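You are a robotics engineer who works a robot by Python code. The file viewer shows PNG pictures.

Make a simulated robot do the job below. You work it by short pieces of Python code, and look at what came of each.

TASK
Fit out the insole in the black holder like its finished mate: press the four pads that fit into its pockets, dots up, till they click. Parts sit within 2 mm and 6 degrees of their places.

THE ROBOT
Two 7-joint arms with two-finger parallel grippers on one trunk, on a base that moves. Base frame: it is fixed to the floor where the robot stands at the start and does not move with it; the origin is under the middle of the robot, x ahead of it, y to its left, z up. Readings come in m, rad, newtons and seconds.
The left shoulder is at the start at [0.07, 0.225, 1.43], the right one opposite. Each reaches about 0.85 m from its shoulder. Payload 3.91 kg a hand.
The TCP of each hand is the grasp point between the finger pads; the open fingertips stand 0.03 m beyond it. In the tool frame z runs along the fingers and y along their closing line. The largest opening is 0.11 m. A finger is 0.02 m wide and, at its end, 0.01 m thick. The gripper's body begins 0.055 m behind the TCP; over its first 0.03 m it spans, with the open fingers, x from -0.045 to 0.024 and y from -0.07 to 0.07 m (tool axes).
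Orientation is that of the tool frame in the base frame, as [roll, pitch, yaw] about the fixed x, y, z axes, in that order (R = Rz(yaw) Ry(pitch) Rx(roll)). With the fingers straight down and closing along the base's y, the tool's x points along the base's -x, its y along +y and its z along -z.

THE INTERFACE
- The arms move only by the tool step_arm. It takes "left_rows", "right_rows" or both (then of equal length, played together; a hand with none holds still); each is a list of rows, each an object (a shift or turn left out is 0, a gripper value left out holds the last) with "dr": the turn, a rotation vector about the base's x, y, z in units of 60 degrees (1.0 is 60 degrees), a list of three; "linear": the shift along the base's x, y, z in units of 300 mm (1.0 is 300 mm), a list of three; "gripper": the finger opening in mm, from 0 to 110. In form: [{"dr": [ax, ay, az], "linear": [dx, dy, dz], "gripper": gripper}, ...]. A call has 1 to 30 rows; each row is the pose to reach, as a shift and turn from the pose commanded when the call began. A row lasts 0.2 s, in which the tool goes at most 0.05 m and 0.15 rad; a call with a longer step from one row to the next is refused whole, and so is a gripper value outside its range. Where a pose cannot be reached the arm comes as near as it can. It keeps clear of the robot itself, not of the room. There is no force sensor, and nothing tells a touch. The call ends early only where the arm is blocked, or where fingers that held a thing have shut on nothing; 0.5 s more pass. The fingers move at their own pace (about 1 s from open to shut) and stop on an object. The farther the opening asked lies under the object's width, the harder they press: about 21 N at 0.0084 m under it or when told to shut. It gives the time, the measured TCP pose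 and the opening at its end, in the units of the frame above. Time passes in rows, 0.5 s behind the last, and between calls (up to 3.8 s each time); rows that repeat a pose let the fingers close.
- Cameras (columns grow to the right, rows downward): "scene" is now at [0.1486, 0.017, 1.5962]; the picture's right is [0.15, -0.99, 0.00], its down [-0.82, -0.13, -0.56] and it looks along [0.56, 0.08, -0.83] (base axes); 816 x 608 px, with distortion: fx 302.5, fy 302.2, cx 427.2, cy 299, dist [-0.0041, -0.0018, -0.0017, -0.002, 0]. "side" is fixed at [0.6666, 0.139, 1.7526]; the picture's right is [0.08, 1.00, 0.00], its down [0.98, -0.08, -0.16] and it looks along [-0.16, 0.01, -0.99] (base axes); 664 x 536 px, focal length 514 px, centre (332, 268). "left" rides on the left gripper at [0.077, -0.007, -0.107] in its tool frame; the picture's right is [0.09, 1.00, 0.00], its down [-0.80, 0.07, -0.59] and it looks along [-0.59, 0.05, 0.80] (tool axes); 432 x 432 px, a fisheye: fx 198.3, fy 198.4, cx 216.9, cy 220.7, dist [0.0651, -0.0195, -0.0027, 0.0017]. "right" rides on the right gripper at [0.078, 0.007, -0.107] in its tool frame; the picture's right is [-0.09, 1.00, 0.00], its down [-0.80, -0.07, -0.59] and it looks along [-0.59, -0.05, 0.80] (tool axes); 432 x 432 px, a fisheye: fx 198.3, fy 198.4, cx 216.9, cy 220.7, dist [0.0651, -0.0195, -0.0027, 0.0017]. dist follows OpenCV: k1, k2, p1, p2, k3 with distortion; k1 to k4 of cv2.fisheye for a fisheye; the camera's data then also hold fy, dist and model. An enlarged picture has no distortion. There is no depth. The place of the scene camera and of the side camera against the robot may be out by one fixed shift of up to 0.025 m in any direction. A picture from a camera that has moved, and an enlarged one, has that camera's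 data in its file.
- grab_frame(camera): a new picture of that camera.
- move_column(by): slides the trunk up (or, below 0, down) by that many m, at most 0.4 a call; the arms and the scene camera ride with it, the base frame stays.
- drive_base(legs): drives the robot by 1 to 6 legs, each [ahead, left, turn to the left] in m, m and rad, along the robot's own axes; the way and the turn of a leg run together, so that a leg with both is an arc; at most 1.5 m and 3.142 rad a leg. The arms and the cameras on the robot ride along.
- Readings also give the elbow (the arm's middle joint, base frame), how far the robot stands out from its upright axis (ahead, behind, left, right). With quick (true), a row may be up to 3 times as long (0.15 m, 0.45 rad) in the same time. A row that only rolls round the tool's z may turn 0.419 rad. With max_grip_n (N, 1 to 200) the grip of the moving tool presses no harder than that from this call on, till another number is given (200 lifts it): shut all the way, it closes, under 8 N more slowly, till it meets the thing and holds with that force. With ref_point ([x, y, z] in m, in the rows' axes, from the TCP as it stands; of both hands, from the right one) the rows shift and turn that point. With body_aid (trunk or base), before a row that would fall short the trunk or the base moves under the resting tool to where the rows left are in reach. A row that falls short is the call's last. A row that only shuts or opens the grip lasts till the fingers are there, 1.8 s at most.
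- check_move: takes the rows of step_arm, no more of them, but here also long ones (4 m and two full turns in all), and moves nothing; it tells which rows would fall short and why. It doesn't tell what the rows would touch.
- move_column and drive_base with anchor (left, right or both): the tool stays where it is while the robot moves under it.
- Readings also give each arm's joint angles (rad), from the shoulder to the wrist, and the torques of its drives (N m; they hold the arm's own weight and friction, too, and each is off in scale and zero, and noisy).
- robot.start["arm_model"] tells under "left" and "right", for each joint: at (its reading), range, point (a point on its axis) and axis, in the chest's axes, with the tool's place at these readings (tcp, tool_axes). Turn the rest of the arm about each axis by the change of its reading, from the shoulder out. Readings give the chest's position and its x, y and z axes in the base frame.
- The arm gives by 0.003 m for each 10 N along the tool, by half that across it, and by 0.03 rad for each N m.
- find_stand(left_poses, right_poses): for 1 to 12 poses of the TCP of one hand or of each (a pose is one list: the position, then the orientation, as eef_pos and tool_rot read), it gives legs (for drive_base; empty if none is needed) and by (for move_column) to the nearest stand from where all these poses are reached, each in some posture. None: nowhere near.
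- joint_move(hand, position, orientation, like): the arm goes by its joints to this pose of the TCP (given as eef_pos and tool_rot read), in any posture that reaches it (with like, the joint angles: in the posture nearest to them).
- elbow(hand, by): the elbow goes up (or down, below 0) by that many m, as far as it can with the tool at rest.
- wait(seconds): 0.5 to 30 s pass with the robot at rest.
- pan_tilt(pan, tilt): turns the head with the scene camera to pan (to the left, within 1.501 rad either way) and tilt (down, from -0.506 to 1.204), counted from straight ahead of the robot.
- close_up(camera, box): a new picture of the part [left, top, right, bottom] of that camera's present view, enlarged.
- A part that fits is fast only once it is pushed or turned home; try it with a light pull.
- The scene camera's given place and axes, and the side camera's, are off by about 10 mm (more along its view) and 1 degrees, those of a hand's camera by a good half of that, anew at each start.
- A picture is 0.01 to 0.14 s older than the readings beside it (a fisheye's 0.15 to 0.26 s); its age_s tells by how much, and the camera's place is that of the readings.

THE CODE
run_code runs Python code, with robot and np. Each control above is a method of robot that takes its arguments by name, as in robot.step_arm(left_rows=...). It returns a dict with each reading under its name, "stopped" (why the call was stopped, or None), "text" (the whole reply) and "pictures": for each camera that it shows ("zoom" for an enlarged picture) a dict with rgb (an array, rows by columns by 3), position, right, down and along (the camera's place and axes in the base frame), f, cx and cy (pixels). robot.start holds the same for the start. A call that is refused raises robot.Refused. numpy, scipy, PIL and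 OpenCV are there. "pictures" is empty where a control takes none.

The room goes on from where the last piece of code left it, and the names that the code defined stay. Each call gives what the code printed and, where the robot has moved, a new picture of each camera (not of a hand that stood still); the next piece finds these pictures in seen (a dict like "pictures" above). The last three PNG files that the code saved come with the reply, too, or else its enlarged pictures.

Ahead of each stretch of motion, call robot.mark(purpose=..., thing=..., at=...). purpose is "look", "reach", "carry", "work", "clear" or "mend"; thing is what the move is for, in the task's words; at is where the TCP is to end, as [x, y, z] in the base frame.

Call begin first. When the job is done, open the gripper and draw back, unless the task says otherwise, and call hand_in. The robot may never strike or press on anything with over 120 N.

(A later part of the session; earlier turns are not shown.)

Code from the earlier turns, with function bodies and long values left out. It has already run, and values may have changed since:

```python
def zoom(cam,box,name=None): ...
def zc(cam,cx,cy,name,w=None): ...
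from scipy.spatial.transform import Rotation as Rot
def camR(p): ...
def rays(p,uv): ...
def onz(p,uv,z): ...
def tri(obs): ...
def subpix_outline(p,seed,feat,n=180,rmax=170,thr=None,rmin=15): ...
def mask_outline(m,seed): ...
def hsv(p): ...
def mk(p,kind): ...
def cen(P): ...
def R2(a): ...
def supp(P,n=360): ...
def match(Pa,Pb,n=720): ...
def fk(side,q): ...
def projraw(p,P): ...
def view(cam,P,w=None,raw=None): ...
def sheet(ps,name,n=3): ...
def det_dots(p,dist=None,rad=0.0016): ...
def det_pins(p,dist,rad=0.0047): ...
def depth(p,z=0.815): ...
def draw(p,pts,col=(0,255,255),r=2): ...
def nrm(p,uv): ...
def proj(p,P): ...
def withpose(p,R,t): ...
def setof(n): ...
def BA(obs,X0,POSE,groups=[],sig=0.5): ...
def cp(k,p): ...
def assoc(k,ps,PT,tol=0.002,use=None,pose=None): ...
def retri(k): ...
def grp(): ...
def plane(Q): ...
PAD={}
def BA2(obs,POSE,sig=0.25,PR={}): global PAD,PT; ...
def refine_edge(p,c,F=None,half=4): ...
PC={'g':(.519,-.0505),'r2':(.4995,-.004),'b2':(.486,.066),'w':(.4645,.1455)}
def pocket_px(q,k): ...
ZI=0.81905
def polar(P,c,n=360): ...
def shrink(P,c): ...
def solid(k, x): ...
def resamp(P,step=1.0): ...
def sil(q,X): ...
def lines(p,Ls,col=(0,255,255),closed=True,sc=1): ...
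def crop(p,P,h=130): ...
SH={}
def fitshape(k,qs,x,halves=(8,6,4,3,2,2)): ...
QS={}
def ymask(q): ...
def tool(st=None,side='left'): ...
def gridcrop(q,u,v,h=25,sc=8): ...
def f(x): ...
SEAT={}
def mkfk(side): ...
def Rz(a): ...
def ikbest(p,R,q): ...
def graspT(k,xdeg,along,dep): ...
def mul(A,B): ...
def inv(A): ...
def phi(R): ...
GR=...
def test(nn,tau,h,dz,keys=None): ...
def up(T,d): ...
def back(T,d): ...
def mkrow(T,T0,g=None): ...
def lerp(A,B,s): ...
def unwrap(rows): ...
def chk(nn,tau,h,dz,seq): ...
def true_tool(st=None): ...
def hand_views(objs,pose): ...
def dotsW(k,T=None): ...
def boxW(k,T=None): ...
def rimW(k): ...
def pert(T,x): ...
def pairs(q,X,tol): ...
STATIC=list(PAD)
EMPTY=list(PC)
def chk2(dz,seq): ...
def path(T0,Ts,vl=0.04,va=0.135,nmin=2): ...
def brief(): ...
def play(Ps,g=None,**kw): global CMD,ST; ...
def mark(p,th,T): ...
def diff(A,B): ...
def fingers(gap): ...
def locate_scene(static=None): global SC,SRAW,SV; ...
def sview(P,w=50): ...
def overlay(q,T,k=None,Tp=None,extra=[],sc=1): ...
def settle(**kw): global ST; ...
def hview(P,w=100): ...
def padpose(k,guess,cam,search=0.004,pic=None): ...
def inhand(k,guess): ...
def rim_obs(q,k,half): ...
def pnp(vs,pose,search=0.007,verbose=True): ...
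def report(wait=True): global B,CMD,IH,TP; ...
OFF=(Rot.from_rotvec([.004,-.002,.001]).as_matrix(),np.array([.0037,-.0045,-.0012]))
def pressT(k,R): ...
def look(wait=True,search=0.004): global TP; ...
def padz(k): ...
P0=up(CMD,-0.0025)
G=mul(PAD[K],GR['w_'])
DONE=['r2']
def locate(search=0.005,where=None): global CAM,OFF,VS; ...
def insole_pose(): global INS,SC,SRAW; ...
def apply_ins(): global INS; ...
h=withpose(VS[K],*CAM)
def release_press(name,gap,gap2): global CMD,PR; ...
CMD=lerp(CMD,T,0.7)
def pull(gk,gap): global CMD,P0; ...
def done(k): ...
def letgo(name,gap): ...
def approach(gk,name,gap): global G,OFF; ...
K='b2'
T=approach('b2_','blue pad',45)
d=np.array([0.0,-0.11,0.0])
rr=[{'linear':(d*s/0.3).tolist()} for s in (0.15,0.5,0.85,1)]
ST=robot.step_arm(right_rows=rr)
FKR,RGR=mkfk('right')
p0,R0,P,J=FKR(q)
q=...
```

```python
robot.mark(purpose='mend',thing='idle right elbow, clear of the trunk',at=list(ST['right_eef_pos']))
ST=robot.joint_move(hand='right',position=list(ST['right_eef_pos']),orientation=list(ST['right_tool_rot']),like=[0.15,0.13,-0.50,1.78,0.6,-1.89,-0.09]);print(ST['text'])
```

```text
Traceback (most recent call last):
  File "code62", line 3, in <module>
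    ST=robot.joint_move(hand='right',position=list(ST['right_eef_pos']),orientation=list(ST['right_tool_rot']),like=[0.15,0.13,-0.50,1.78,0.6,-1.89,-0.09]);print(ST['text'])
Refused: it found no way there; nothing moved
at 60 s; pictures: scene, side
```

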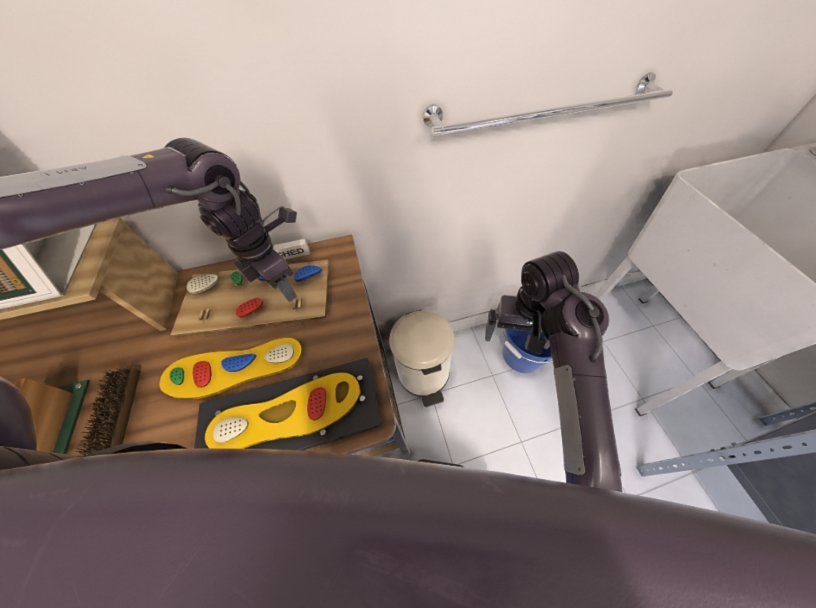

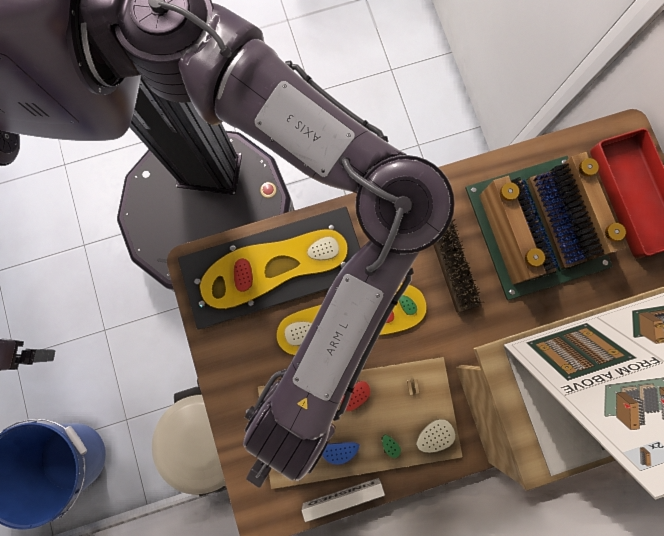

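```python
ST=robot.elbow(hand='right',by=-0.01);print(ST['text'])
```

```text
time: 60.4
left_eef_pos: [0.7354, 0.0958, 0.89]
left_tool_rot: [3.133, 0.0, -0.772]
left_finger_gap: 0.045
left_joint angles: [1.593, 1.124, -1.913, 1.553, -1.248, 0.019, -1.709]
left_joint torques: [13.08, 0.6, 6.77, -0.95, 0.06, -0.01, -0.11]
left_elbow: [0.4994, 0.2383, 1.2481]
right_eef_pos: [0.6029, -0.4043, 0.8468]
right_tool_rot: [3.141, -0.002, 2.936]
right_finger_gap: 0.1101
right_joint angles: [0.047, -0.14, -0.103, 1.791, -0.456, -1.881, 0.546]
right_joint torques: [7.22, -4.01, -1.08, 7.61, 0.02, 0.02, -0.04]
right_elbow: [0.2555, -0.3937, 0.9577]
trunk travel left (down, up): [-0.746, 0.194]
robot x, y, heading: [0.1912, -0.1987, -0.202]
stands out: [0.571, 0.265, 0.558, 0.285]
chest position: [0.1945, -0.1943, 1.2497]
chest axes: [[0.9791, -0.2033, -0.0035], [0.2033, 0.9791, -0.0016], [0.0038, 0.0009, 1.0]]
head pan, tilt: [0.154, 0.97]
at 60 s; pictures: scene, side
```

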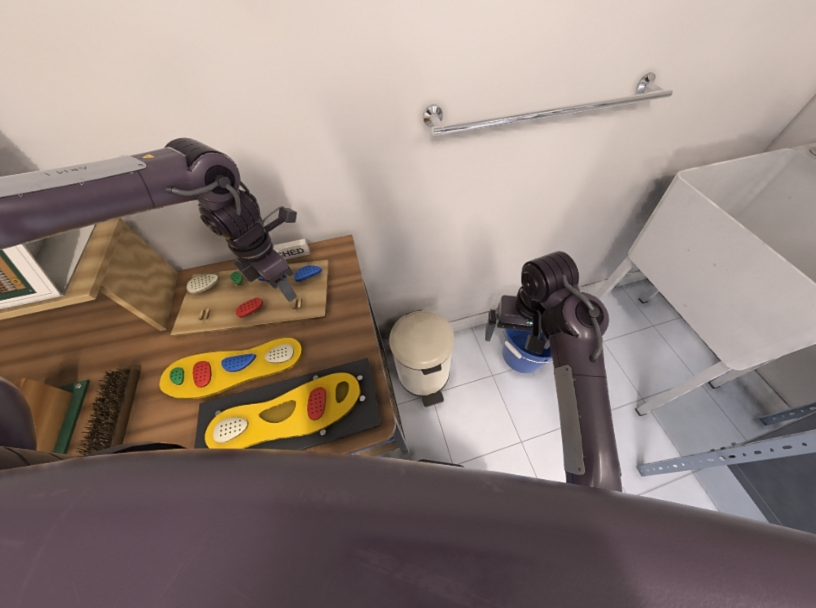

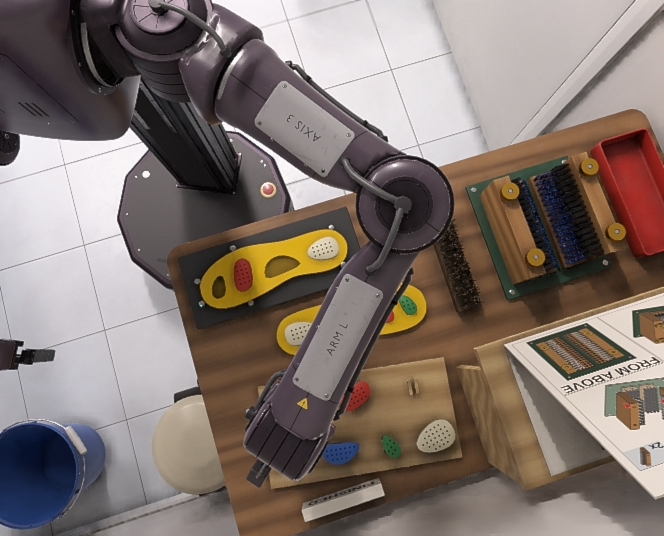

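```python
def cr(d,r=(0,0,0)):
    rr=[{'linear':(np.array(d)*s/0.3).tolist(),'dr':(np.array(r)*s/60).tolist()} for s in (0.25,0.5,0.75,1)];print(d,r,robot.check_move(right_rows=rr)['text'][:130])
for d in [(0,0,0),(0,.05,0),(0,.1,0),(.08,0,0),(-.08,0,0),(0,0,.06),(0,0,-.06),(0,-.03,0)]: cr(d)
for r in [(20,0,0),(-20,0,0),(0,20,0),(0,-20,0),(0,0,25),(0,0,-25)]: cr((0,0,0),r)
```

```text
(0, 0, 0) (0, 0, 0) every row is in reach
(0, 0.05, 0) (0, 0, 0) every row is in reach
(0, 0.1, 0) (0, 0, 0) every row is in reach
(0.08, 0, 0) (0, 0, 0) every row is in reach
(-0.08, 0, 0) (0, 0, 0) right hand would fall short: row 1, 2, 3, 4 (row 1: the arm would meet the robot's body; short by 0.005 m and 0.0 rad; another pos
(0, 0, 0.06) (0, 0, 0) right hand would fall short: row 1, 2, 3, 4 (row 1: the arm would meet the robot's body; short by 0.015 m and 0.0 rad; another pos
(0, 0, -0.06) (0, 0, 0) every row is in reach
(0, -0.03, 0) (0, 0, 0) right hand would fall short: row 1, 2, 3, 4 (row 1: the arm would meet the robot's body; short by 0.007 m and 0.0 rad; another pos
(0, 0, 0) (20, 0, 0) right hand would fall short: row 1, 2, 3, 4 (row 1: the arm would meet the robot's body; short by 0.0 m and 0.087 rad; another pos
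(0, 0, 0) (-20, 0, 0) every row is in reach
(0, 0, 0) (0, 20, 0) right hand would fall short: row 1, 2, 3, 4 (row 1: the arm would meet the robot's body; short by 0.0 m and 0.087 rad; another pos
(0, 0, 0) (0, -20, 0) every row is in reach
(0, 0, 0) (0, 0, 25) right hand would fall short: row 1, 2, 3, 4 (row 1: the arm would meet the robot's body; short by 0.0 m and 0.105 rad; another pos
(0, 0, 0) (0, 0, -25) every row is in reach
at 60 s; pictures: scene, side
```

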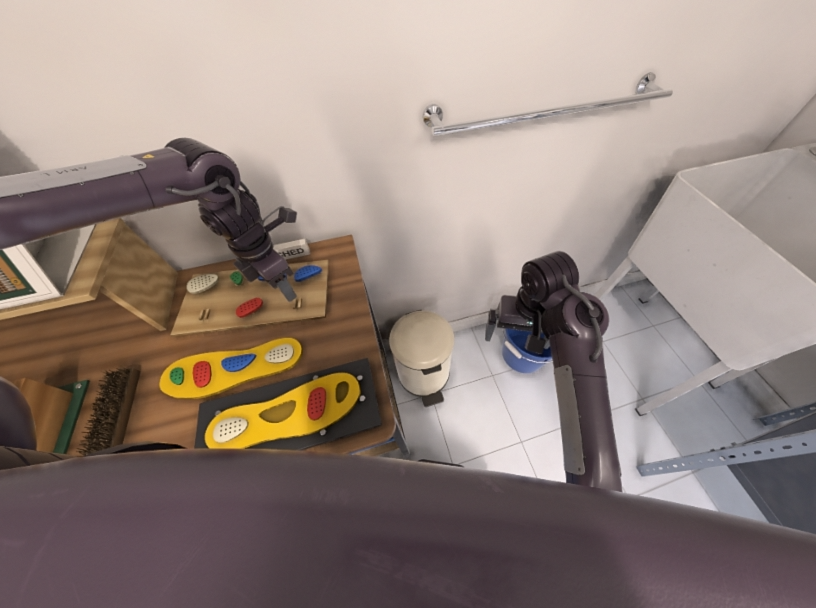

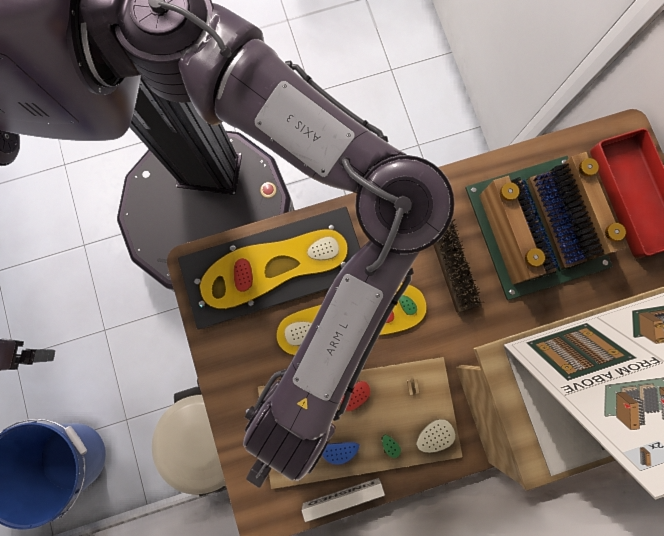

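```python
d=np.array([0.06,0.045,-0.04]);r=np.array([0,0,-20.]);rr=[{'linear':(d*s/0.3).tolist(),'dr':(r*s/60).tolist()} for s in (0.15,0.5,0.85,1)]
t=robot.check_move(right_rows=rr)['text'];assert 'every row' in t,t
robot.mark(purpose='mend',thing='idle right arm, clear of the trunk',at=(np.array(ST['right_eef_pos'])+d).tolist())
ST=robot.step_arm(right_rows=rr);print(ST['stopped'],ST['right_joint angles'],ST['right_elbow'])
for d in [(-.03,0,0),(0,0,.03),(0,-.03,0)]: cr(d)
```

```text
None [0.232, -0.105, -0.286, 1.464, -0.253, -1.721, 0.904] [0.3049, -0.4113, 0.967]
(-0.03, 0, 0) (0, 0, 0) every row is in reach
(0, 0, 0.03) (0, 0, 0) every row is in reach
(0, -0.03, 0) (0, 0, 0) every row is in reach
at 62 s; pictures: scene, right, side
```

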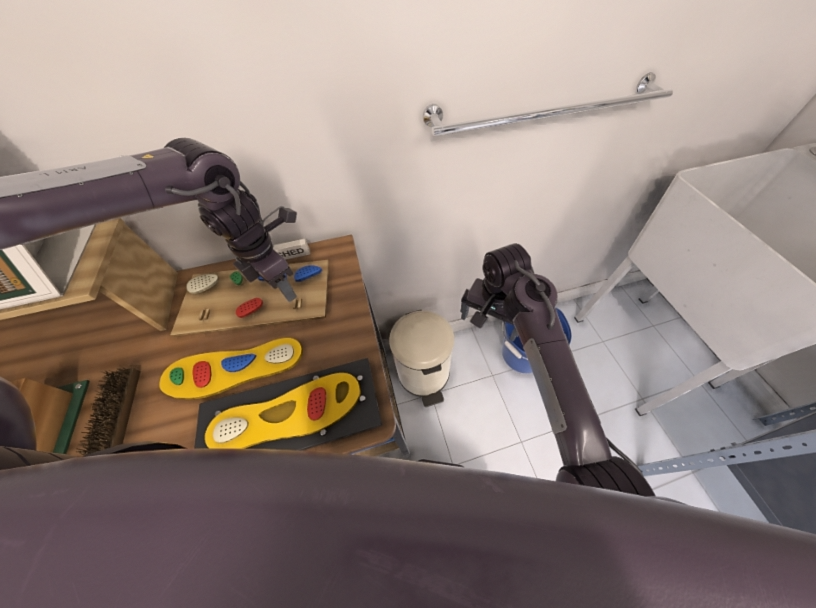

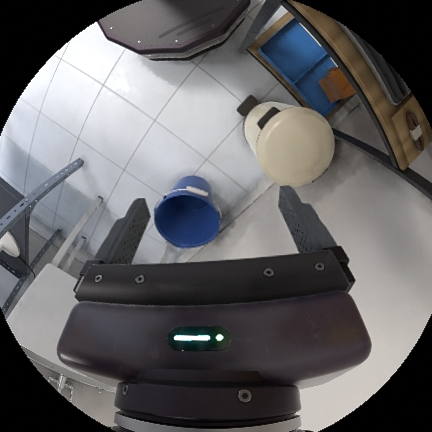

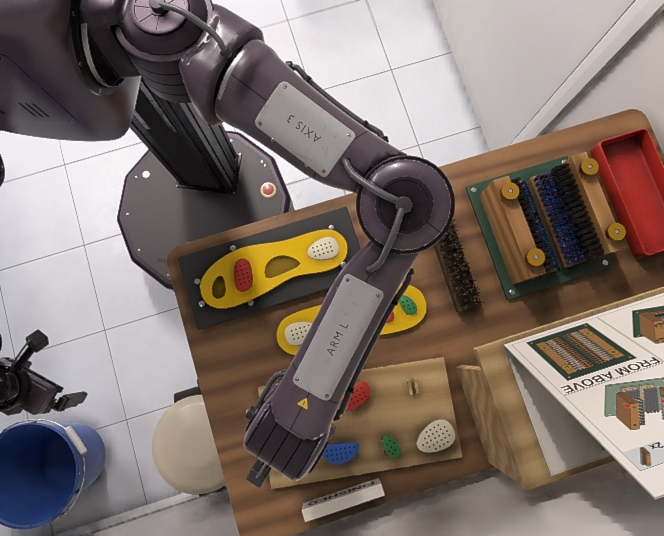

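```python
CMD=locate();QS['b2'].append(withpose(VS['b2'],*CAM)) if 'b2' in VS else None
mark('reach','blue pad',G)
play(path(CMD,[back(G,0.032),back(G,0.014)]),45)
T=settle();print(diff(T,CMD))
h=withpose(VS[K],*CAM);sheet([overlay(sview(PAD[K][1],70),T,K),overlay(h,T,K,sc=1.4)],'a.png')
```

```text
pnp [('g', 7, 0.17), ('b2', 17, 0.06), ('b1', 17, 0.07), ('W', 27, 0.05)] []
 true-reading: mm [ 4.31 -2.37 -1.45] mrad [1.6 0.1 3.8]
 t 63.5 stopped None pos [0.8234, 0.0774, 0.8632] gap 0.045 q [1.525, 0.789, -1.962, 1.058, -1.18, 0.175, -2.149] tq [17.42, 1.87, 5.45, -1.97, -0.04, -0.06, -0.06] trunk [-0.746, 0.194]
 pnp [('b2', 17, 0.09), ('b1', 5, 0.43)] []
 true-reading: mm [ 3.68 -3.05 -1.88] mrad [4.7 0.8 2.8]
(array([ 0.29,  0.68, -0.44]), array([0.3 , 0.11, 0.03]))
at 64 s; pictures: scene, left, side, a.png
```

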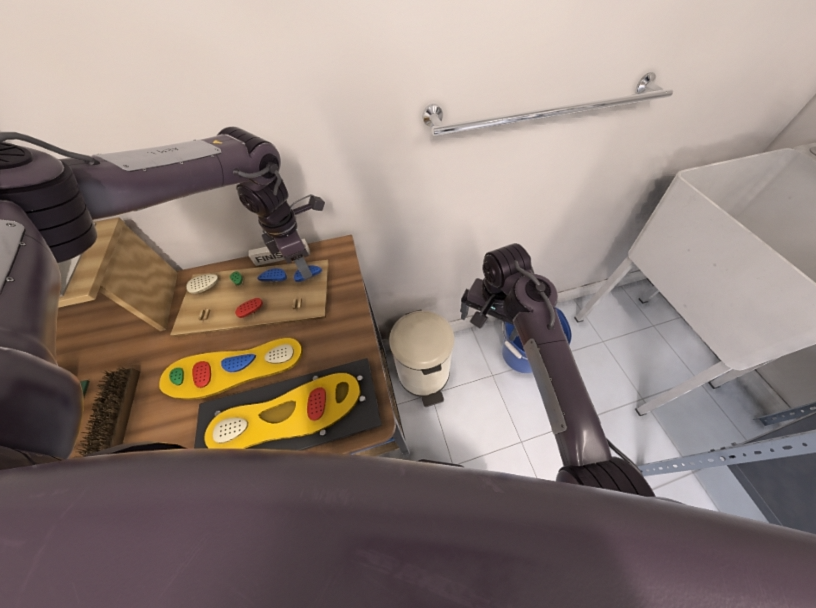

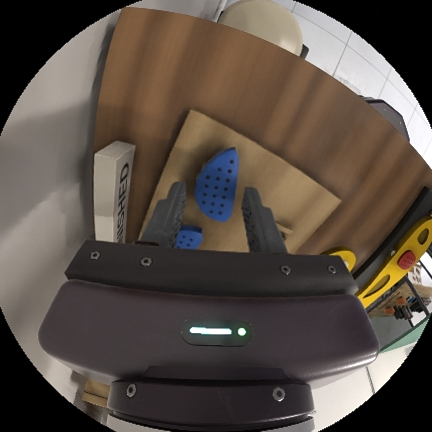

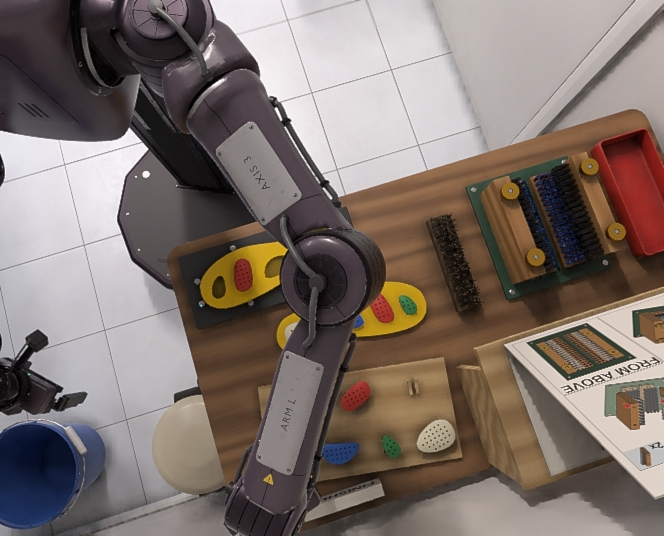

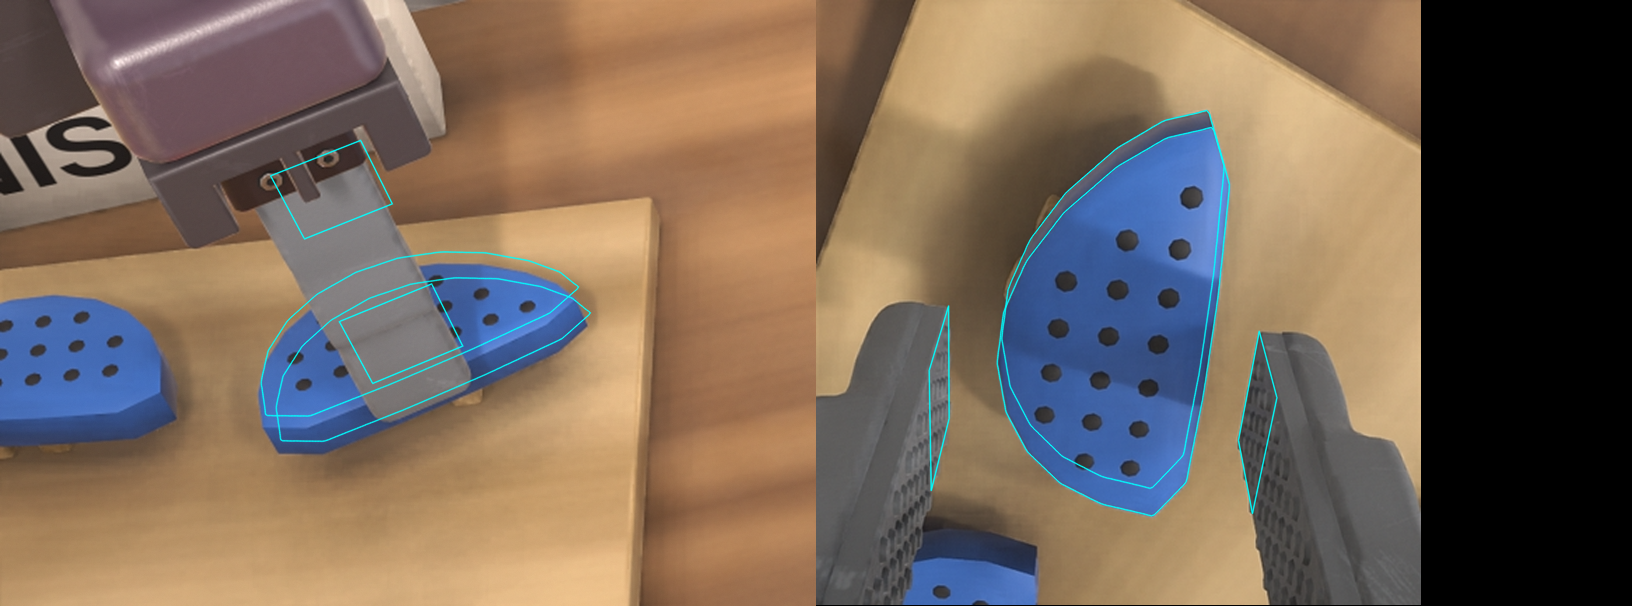

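```python
QS['b2'].append(h);xb=fitshape('b2',QS['b2'],SH['b2'].copy(),halves=(3,2,2));print(SH['b2'][1:]*1000,np.degrees(SH['b2'][0])%90)
CMD=lerp(CMD,T,0.7)
Ps=path(CMD,[G],vl=0.012);play(Ps+[G],[42]*len(Ps)+[0],max_grip_n=14)
IH,q=inhand(K,inv(GR['b2_']))
sheet([overlay(q,(np.eye(3),np.zeros(3)),K,IH,sc=1.6)],'a.png')
```

```text
b2 5 76.44368972316052 [ -2.7739  -2.0996   0.3875  -1.5545 -10.2449] 0.13814235794311003
[ -2.7727  -2.0669   0.3666  -1.6282 -10.2503] 76.35589896409552
 t 66.1 stopped None pos [0.8231, 0.0751, 0.8508] gap 0.0334 q [1.499, 0.787, -1.962, 1.052, -1.148, 0.168, -2.145] tq [16.71, 2.01, 5.28, -1.62, 0.01, 0.1, -0.06] trunk [-0.746, 0.194]
 pad b2 17 of 17 rms 0.077
 in hand vs guess (array([ 0.86, -0.16,  1.06]), array([-0.5 ,  0.14, -0.05]))
at 66 s; pictures: scene, left, side, a.png
```

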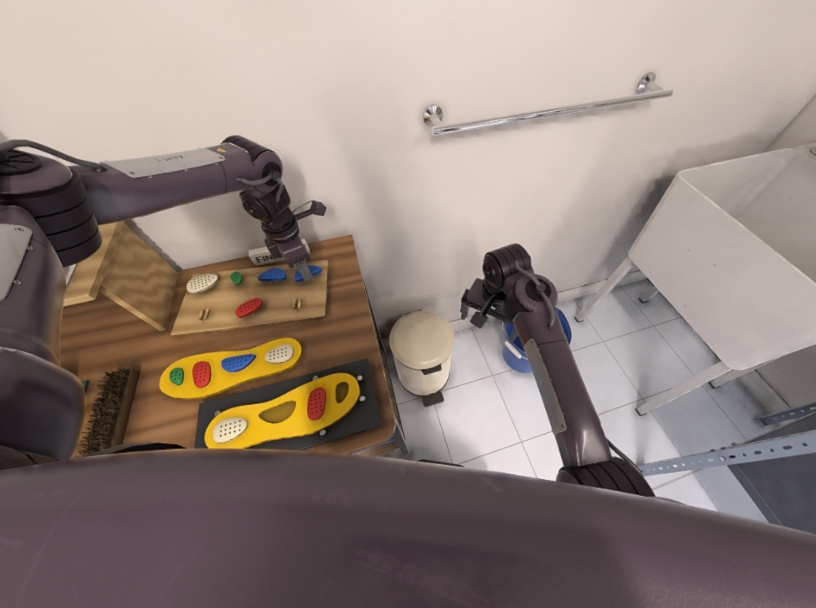

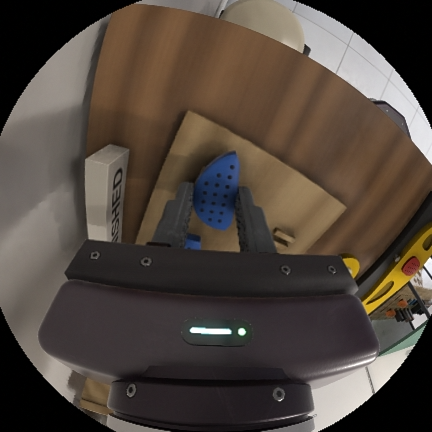

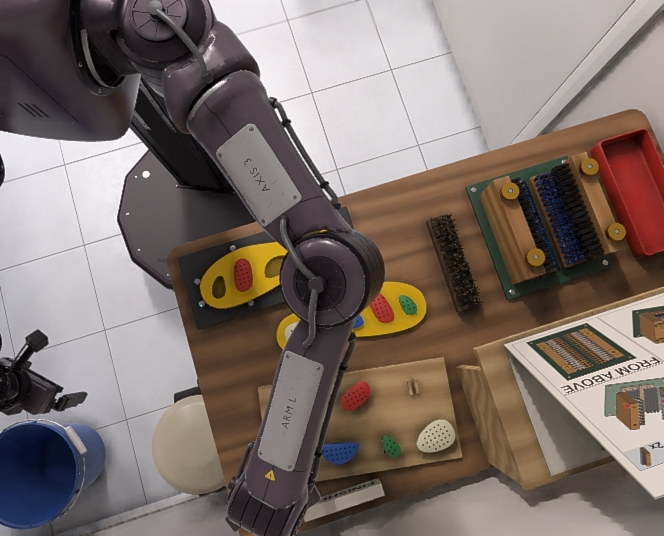

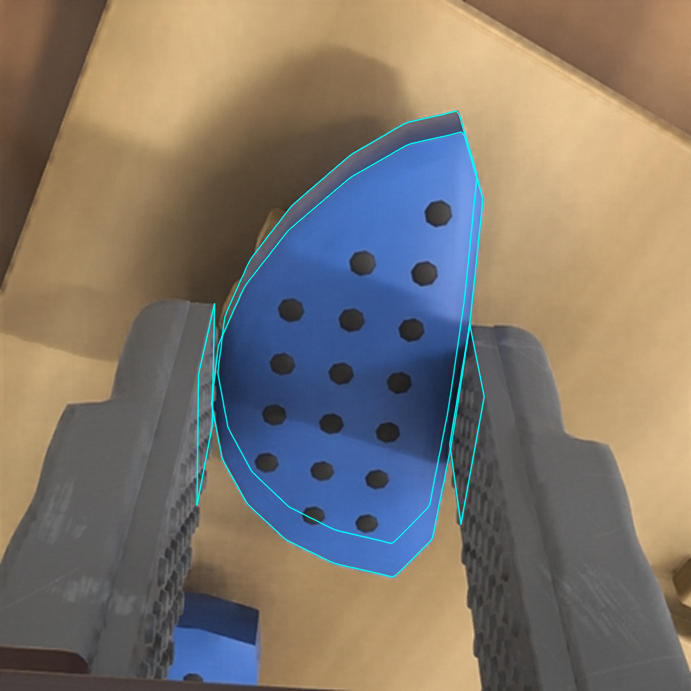

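```python
STATIC.remove(K)
B=mul(SEAT[K],inv(IH));mark('carry','blue pad',B);print(diff(B,CMD))
A1=up(CMD,0.026);B1=up(B,0.028)
play(path(CMD,[A1,up(lerp(A1,B1,.5),0.012),B1,up(B,0.009)],va=0.145))
OFF=(Rot.from_rotvec([.002,-.001,.003]).as_matrix(),np.array([.0035,-.0025,-.0015]))
T=report()
```

```text
(array([-340.38,   -6.01,    2.26]), array([  0.59,   0.48, 170.91]))
 t 71.4 stopped None pos [0.4819, 0.0685, 0.8634] gap 0.0334 q [1.285, 1.628, -1.89, 2.4, -1.127, -0.414, 1.203] tq [3.95, 4.21, 4.17, 2.39, 0.03, -0.01, -0.15] trunk [-0.746, 0.194]
 pnp [('r2', 10, 0.62), ('w', 15, 0.06)] [('P_b2', 22, 0.17)]
 true-reading: mm [ 2.82 -3.01 -2.66] mrad [-2.1 -7.   4.8]
 pad b2 17 of 17 rms 0.074
 in hand vs guess (array([0.05, 0.03, 0.05]), array([0.04, 0.17, 0.01]))
 tool vs cmd (array([-1.7 , -2.27,  1.83]), array([ 0.11, -0.08,  0.14])) 
 pad vs seat (array([-1.66, -2.17, 10.78]), array([0.25, 0.01, 0.13]))
at 72 s; pictures: scene, left, side, a.png
```

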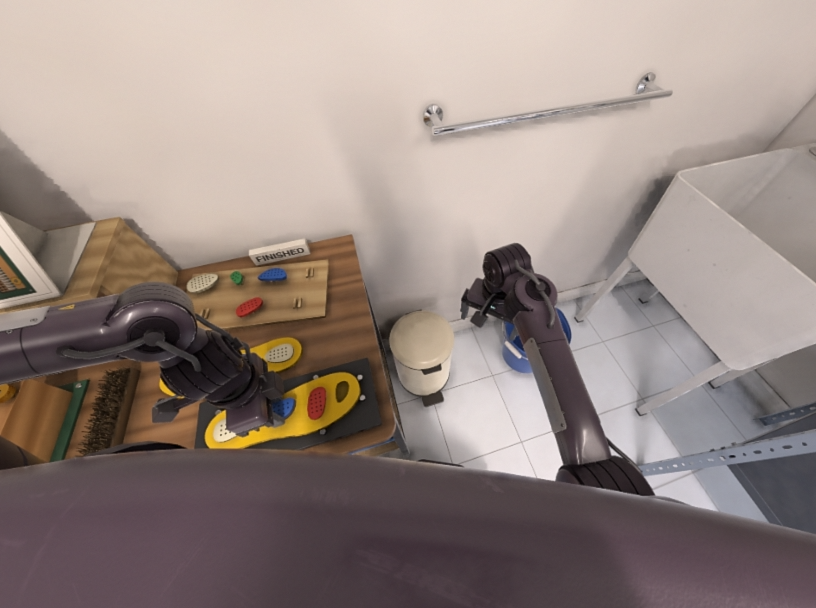

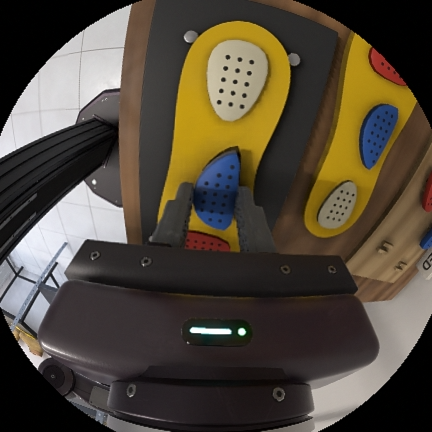

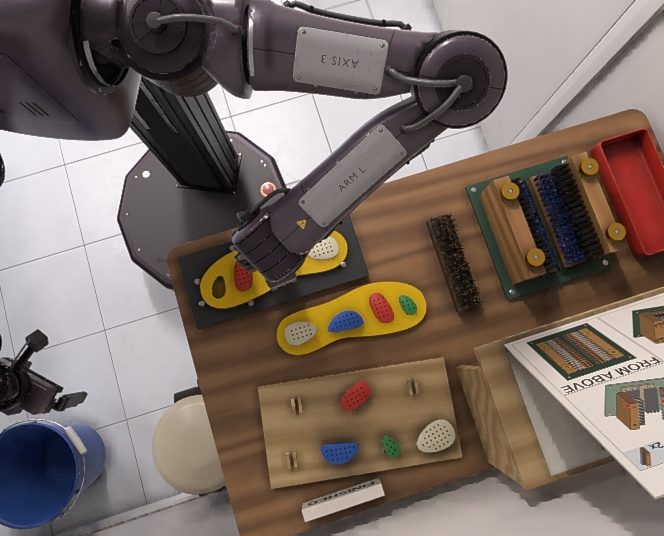

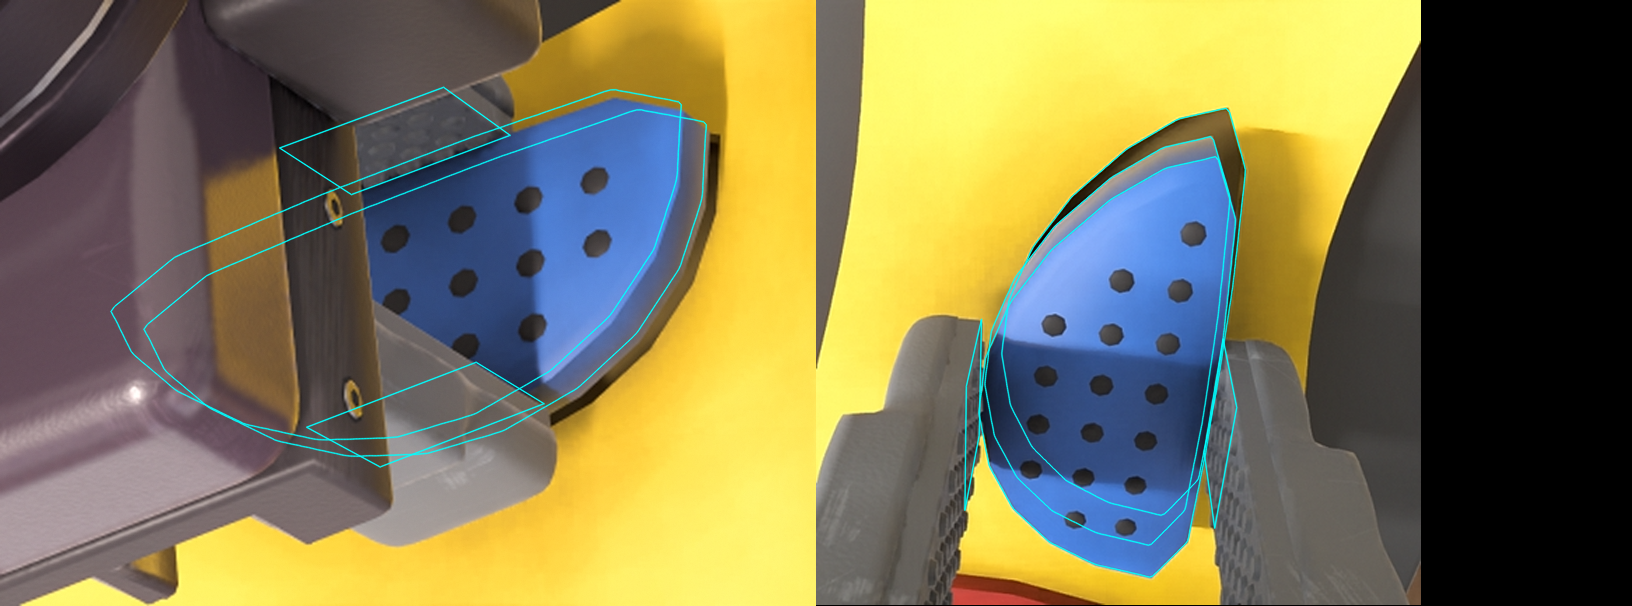

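```python
for k in DONE: PAD[k]=(Rz(np.radians(phi(PAD[k][0]))),np.r_[PAD[k][1][:2],SEAT[k][1][2]-0.00025])
T=report(False)
CMD=T
play([up(B,0.008),up(B,0.0056)]);T=report()
def scene_check():
    raw=withpose(robot.grab_frame(camera='scene')['pictures']['scene'],*SC);o={}
    for k,P in {**{k:PAD[k][1] for k in DONE},**{'P_'+k:np.r_[PC[k],ZI] for k in EMPTY}}.items():
        p=withpose(view('scene',P,w=70,raw=raw),*SC);p['dots']=det_dots(p,(P-SC[1])@SC[0][:,2]);o[k]=p
    S=pnp(o,SC,0.004);q=withpose(o['P_'+K],*S);X=dotsW(K,TP);i,j,e=pairs(q,X,0.002)
    if len(i): print(' scene says pad lies',len(i),np.round(np.mean([onz(q,q['dots'][b],X[a,2])[0]-X[a] for a,b in zip(i,j)],0)*1000,2),'mm from the hand estimate')
scene_check()
```

```text
pnp [('r2', 9, 0.28), ('w', 15, 0.03)] [('P_b2', 22, 0.2)]
 true-reading: mm [ 3.12 -3.05 -2.72] mrad [-1.8  0.7  4.5]
 pad b2 17 of 17 rms 0.073
 in hand vs guess (array([ 0.01,  0.01, -0.07]), array([-0.01, -0.04, -0.  ]))
 tool vs cmd (array([-1.4 , -2.31,  1.76]), array([0.12, 0.36, 0.13])) 
 pad vs seat (array([-1.54, -2.19, 10.79]), array([0.23, 0.43, 0.12]))
 t 72.5 stopped None pos [0.483, 0.0711, 0.8568] gap 0.0334 q [1.272, 1.634, -1.901, 2.384, -1.096, -0.422, 1.171] tq [3.52, 3.92, 4.22, 2.32, 0.06, -0.05, -0.15] trunk [-0.746, 0.194]
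 pnp [('r2', 4, 0.24), ('w', 15, 0.05)] [('P_b2', 28, 0.1)]
 true-reading: mm [ 3.84 -2.79 -1.48] mrad [-0.1 -2.5  2.3]
 pad b2 17 of 17 rms 0.068
 in hand vs guess (array([-0.  , -0.01,  0.04]), array([-0.  ,  0.04, -0.01]))
 tool vs cmd (array([ 0.38,  0.58, -0.2 ]), array([ 0.2 , -0.1 ,  0.11])) 
 pad vs seat (array([0.4 , 0.66, 5.38]), array([ 0.25, -0.09,  0.12]))
 pnp [('r2', 15, 0.26), ('w', 6, 1.22)] [('P_g', 120, 0.44), ('P_b2', 23, 0.89)]
 scene says pad lies 10 [0.1  0.14 0.  ] mm from the hand estimate
at 73 s; pictures: scene, left, side, a.png
```

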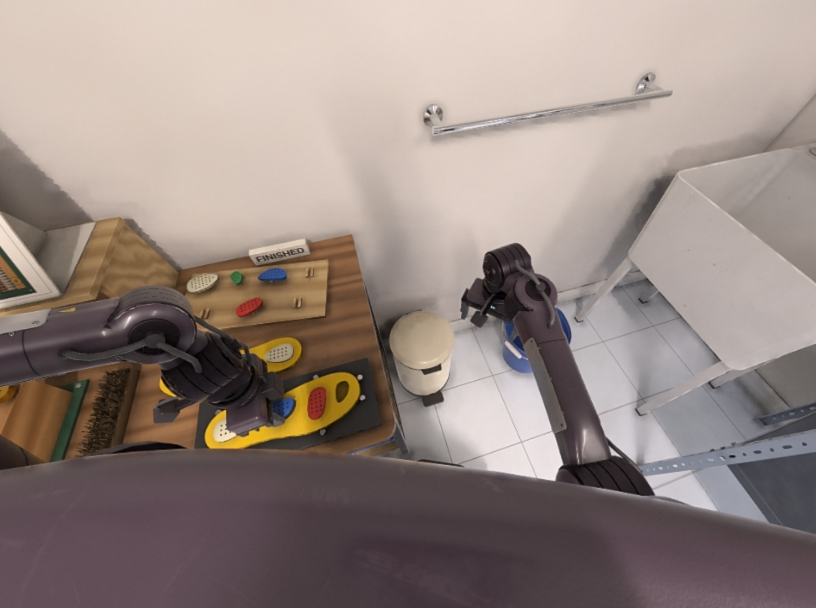

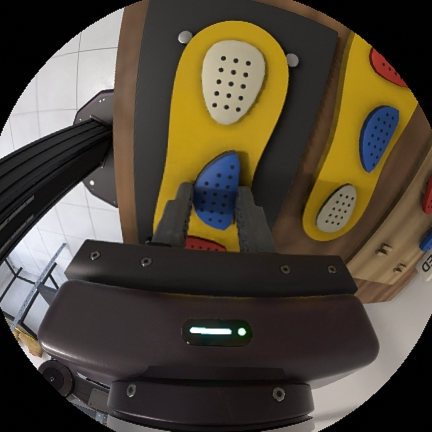

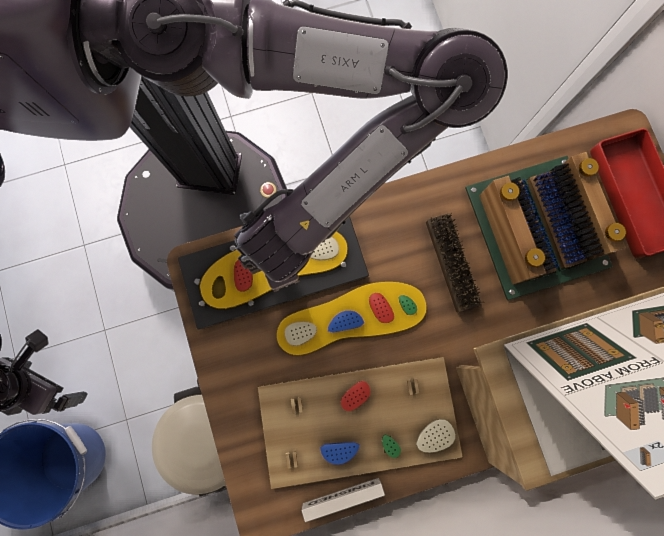

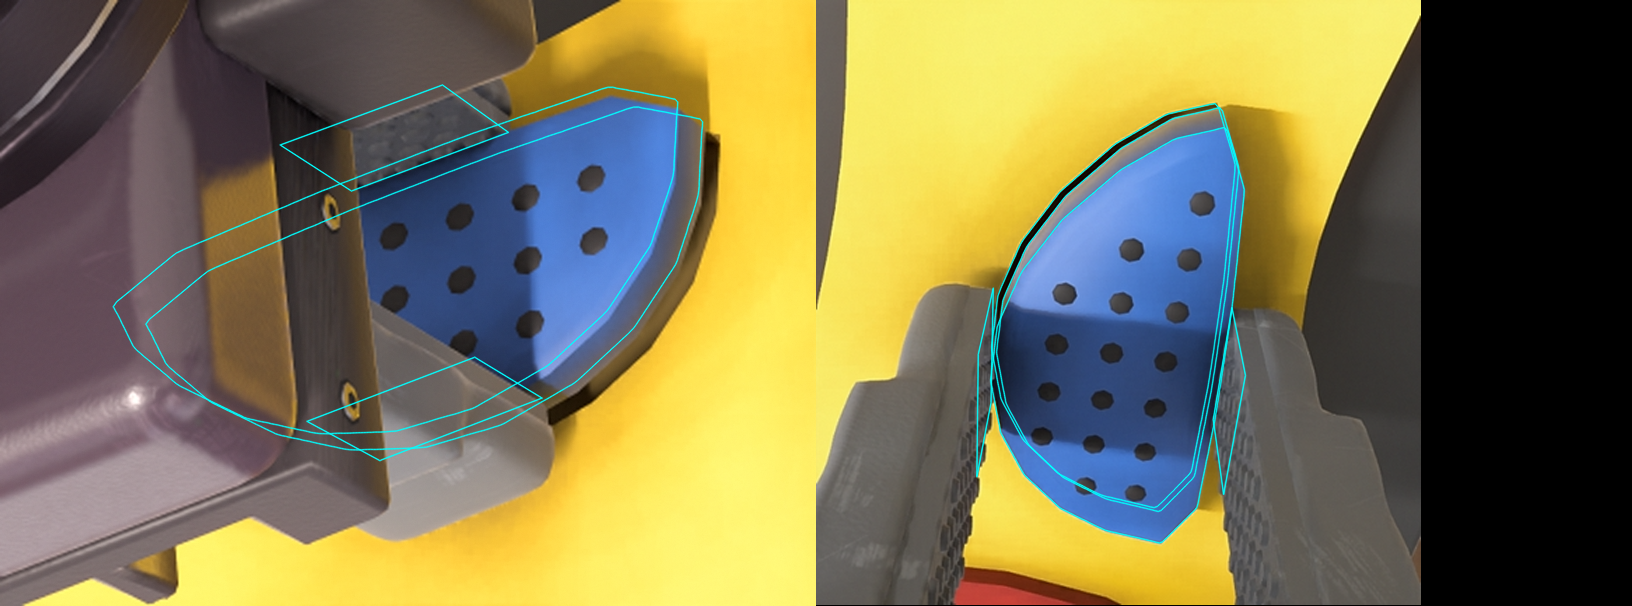

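```python
CMD=T
play([up(B,0.005),up(B,0.0038),up(B,0.0026),up(B,0.0016)]);T=report()
```

```text
t 74.0 stopped None pos [0.4816, 0.0704, 0.8538] gap 0.0334 q [1.262, 1.623, -1.908, 2.377, -1.08, -0.435, 1.168] tq [3.43, 3.79, 3.95, 2.19, 0.03, -0.04, -0.13] trunk [-0.746, 0.194]
 pnp [('w', 15, 0.05)] [('P_b2', 9, 0.13)]
 true-reading: mm [ 4.55 -3.17 -2.16] mrad [-0.8 -5.6  3.5]
 pad b2 17 of 17 rms 0.066
 in hand vs guess (array([ 0.  ,  0.01, -0.03]), array([ 0.01, -0.05,  0.  ]))
 tool vs cmd (array([-0.52, -0.43, -0.11]), array([ 0.23, -0.32,  0.13])) 
 pad vs seat (array([-0.39, -0.33,  1.53]), array([ 0.18, -0.33,  0.13]))
at 75 s; pictures: scene, left, side, a.png
```

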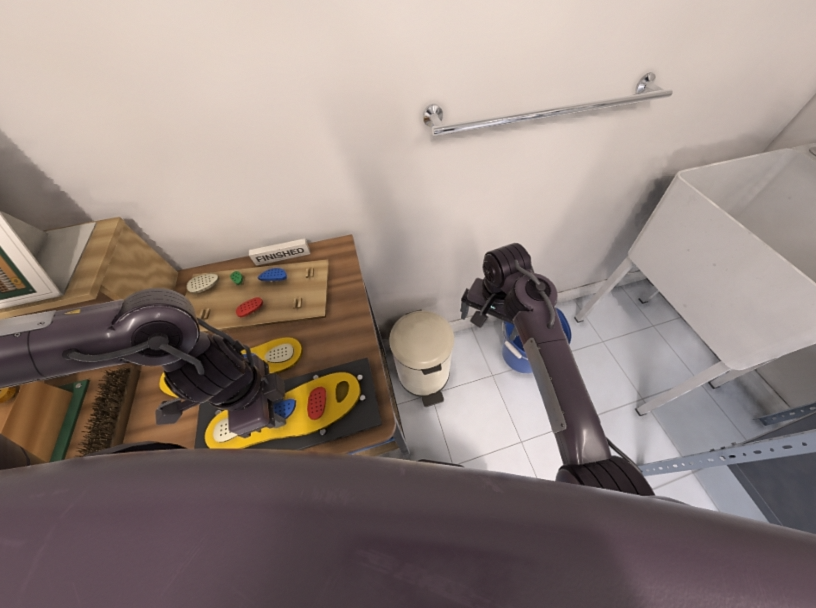

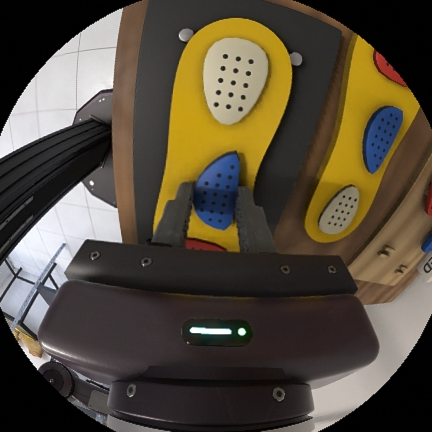

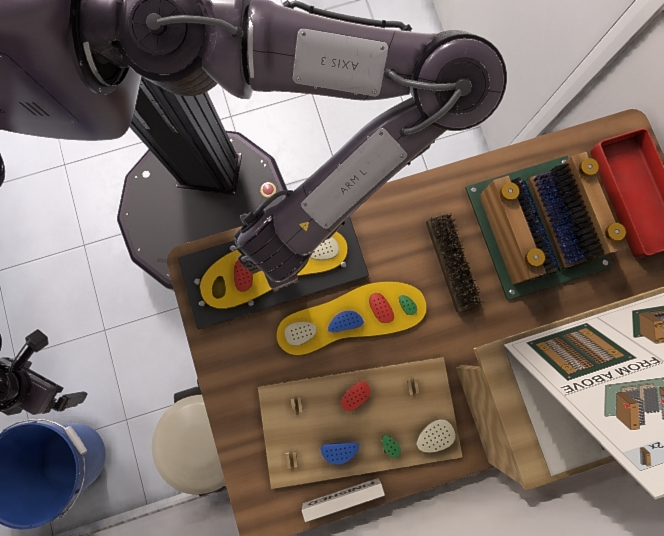

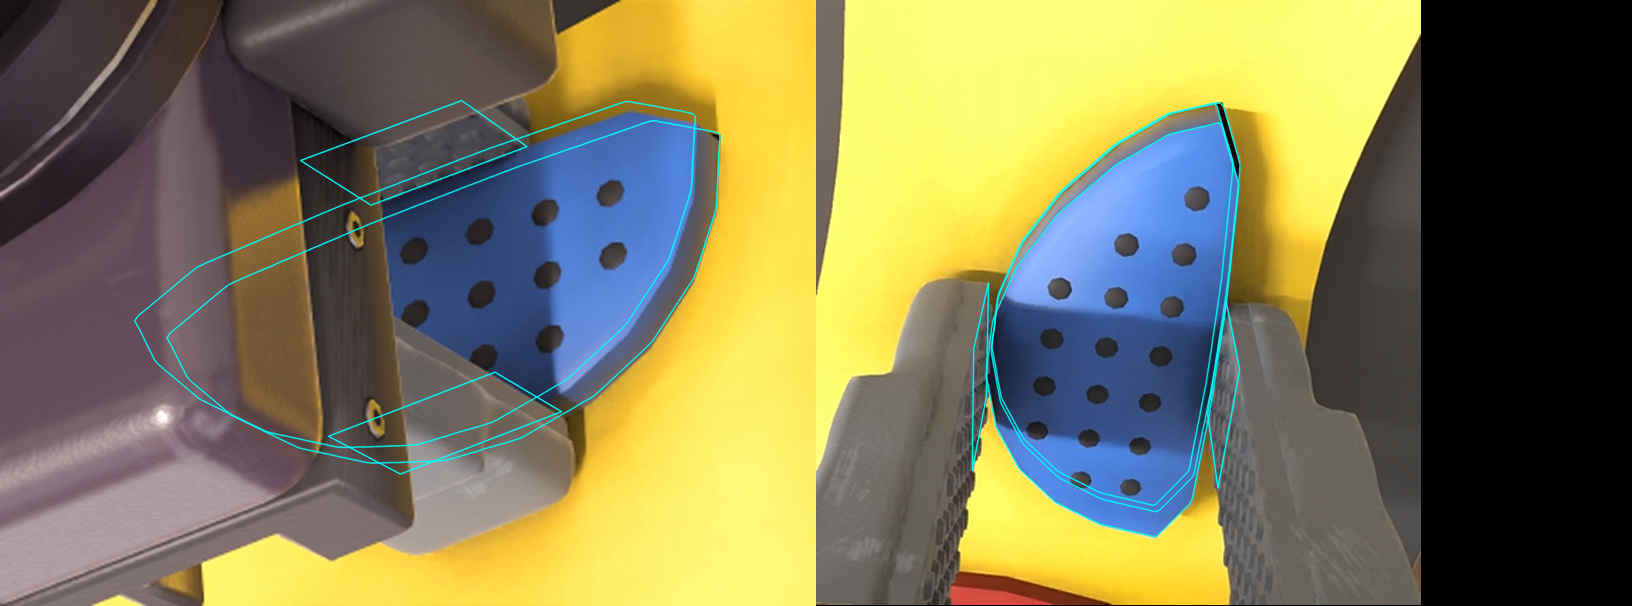

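```python
CMD=(CMD[0],lerp(CMD,T,0.6)[1])
T=release_press('blue pad',40,42)
```

```text
t 76.5 stopped None pos [0.4848, 0.0725, 0.8647] gap 0.0403 q [1.279, 1.655, -1.876, 2.402, -1.117, -0.41, 1.164] tq [3.25, 3.4, 4.02, 1.86, 0.03, -0.06, -0.1] trunk [-0.746, 0.194]
 pnp [('r2', 10, 0.43), ('w', 15, 0.03)] [('P_b2', 12, 0.05)]
 true-reading: mm [ 3.46 -2.46 -0.96] mrad [ 1.4 -0.7  2.8]
 pad b2 17 of 17 rms 0.072
 tool vs cmd (array([0.24, 0.87, 0.49]), array([-0.28, -0.06, -0.37])) 
 pad vs seat (array([-0.23, -0.46,  0.98]), array([ 0.21, -0.14, -0.29])) tips over insole 14.69
 t 78.3 stopped None pos [0.4822, 0.0708, 0.8593] gap 0.0 q [1.258, 1.632, -1.887, 2.382, -1.096, -0.426, 1.166] tq [1.87, 2.89, 1.76, -1.2, 0.74, -0.33, -0.11] trunk [-0.746, 0.194]
 pnp [('w', 15, 0.03)] [('P_b2', 12, 0.09)]
 true-reading: mm [ 4.49 -1.91 -2.6 ] mrad [-8.7 -2.4  4.8]
 pressing (array([-1.33, -0.28,  7.45]), array([-0.25, -0.15,  0.03]))
 dots 5 shift from seat mm [-0.0124 -0.1274  0.0233]
 t 79.3 stopped None pos [0.4849, 0.0721, 0.8611] gap 0.0426 q [1.262, 1.634, -1.876, 2.393, -1.114, -0.428, 1.182] tq [3.3, 4.39, 4.25, 1.98, 0.02, -0.03, -0.11] trunk [-0.746, 0.194]
 pnp [('r2', 5, 0.14), ('w', 15, 0.09)] [('P_b2', 13, 0.29)]
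 true-reading: mm [ 3.35 -2.77 -2.29] mrad [-1.2 -1.3  4.4]
 pad b2 17 of 17 rms 0.058
 tool vs cmd (array([ 0.12,  0.26, -1.44]), array([ 0.34, -0.03, -0.05])) 
 pad vs seat (array([-0.05, -0.08, -0.11]), array([ 0.21, -0.12, -0.15])) tips over insole 9.76
at 80 s; pictures: scene, left, side, a.png
```

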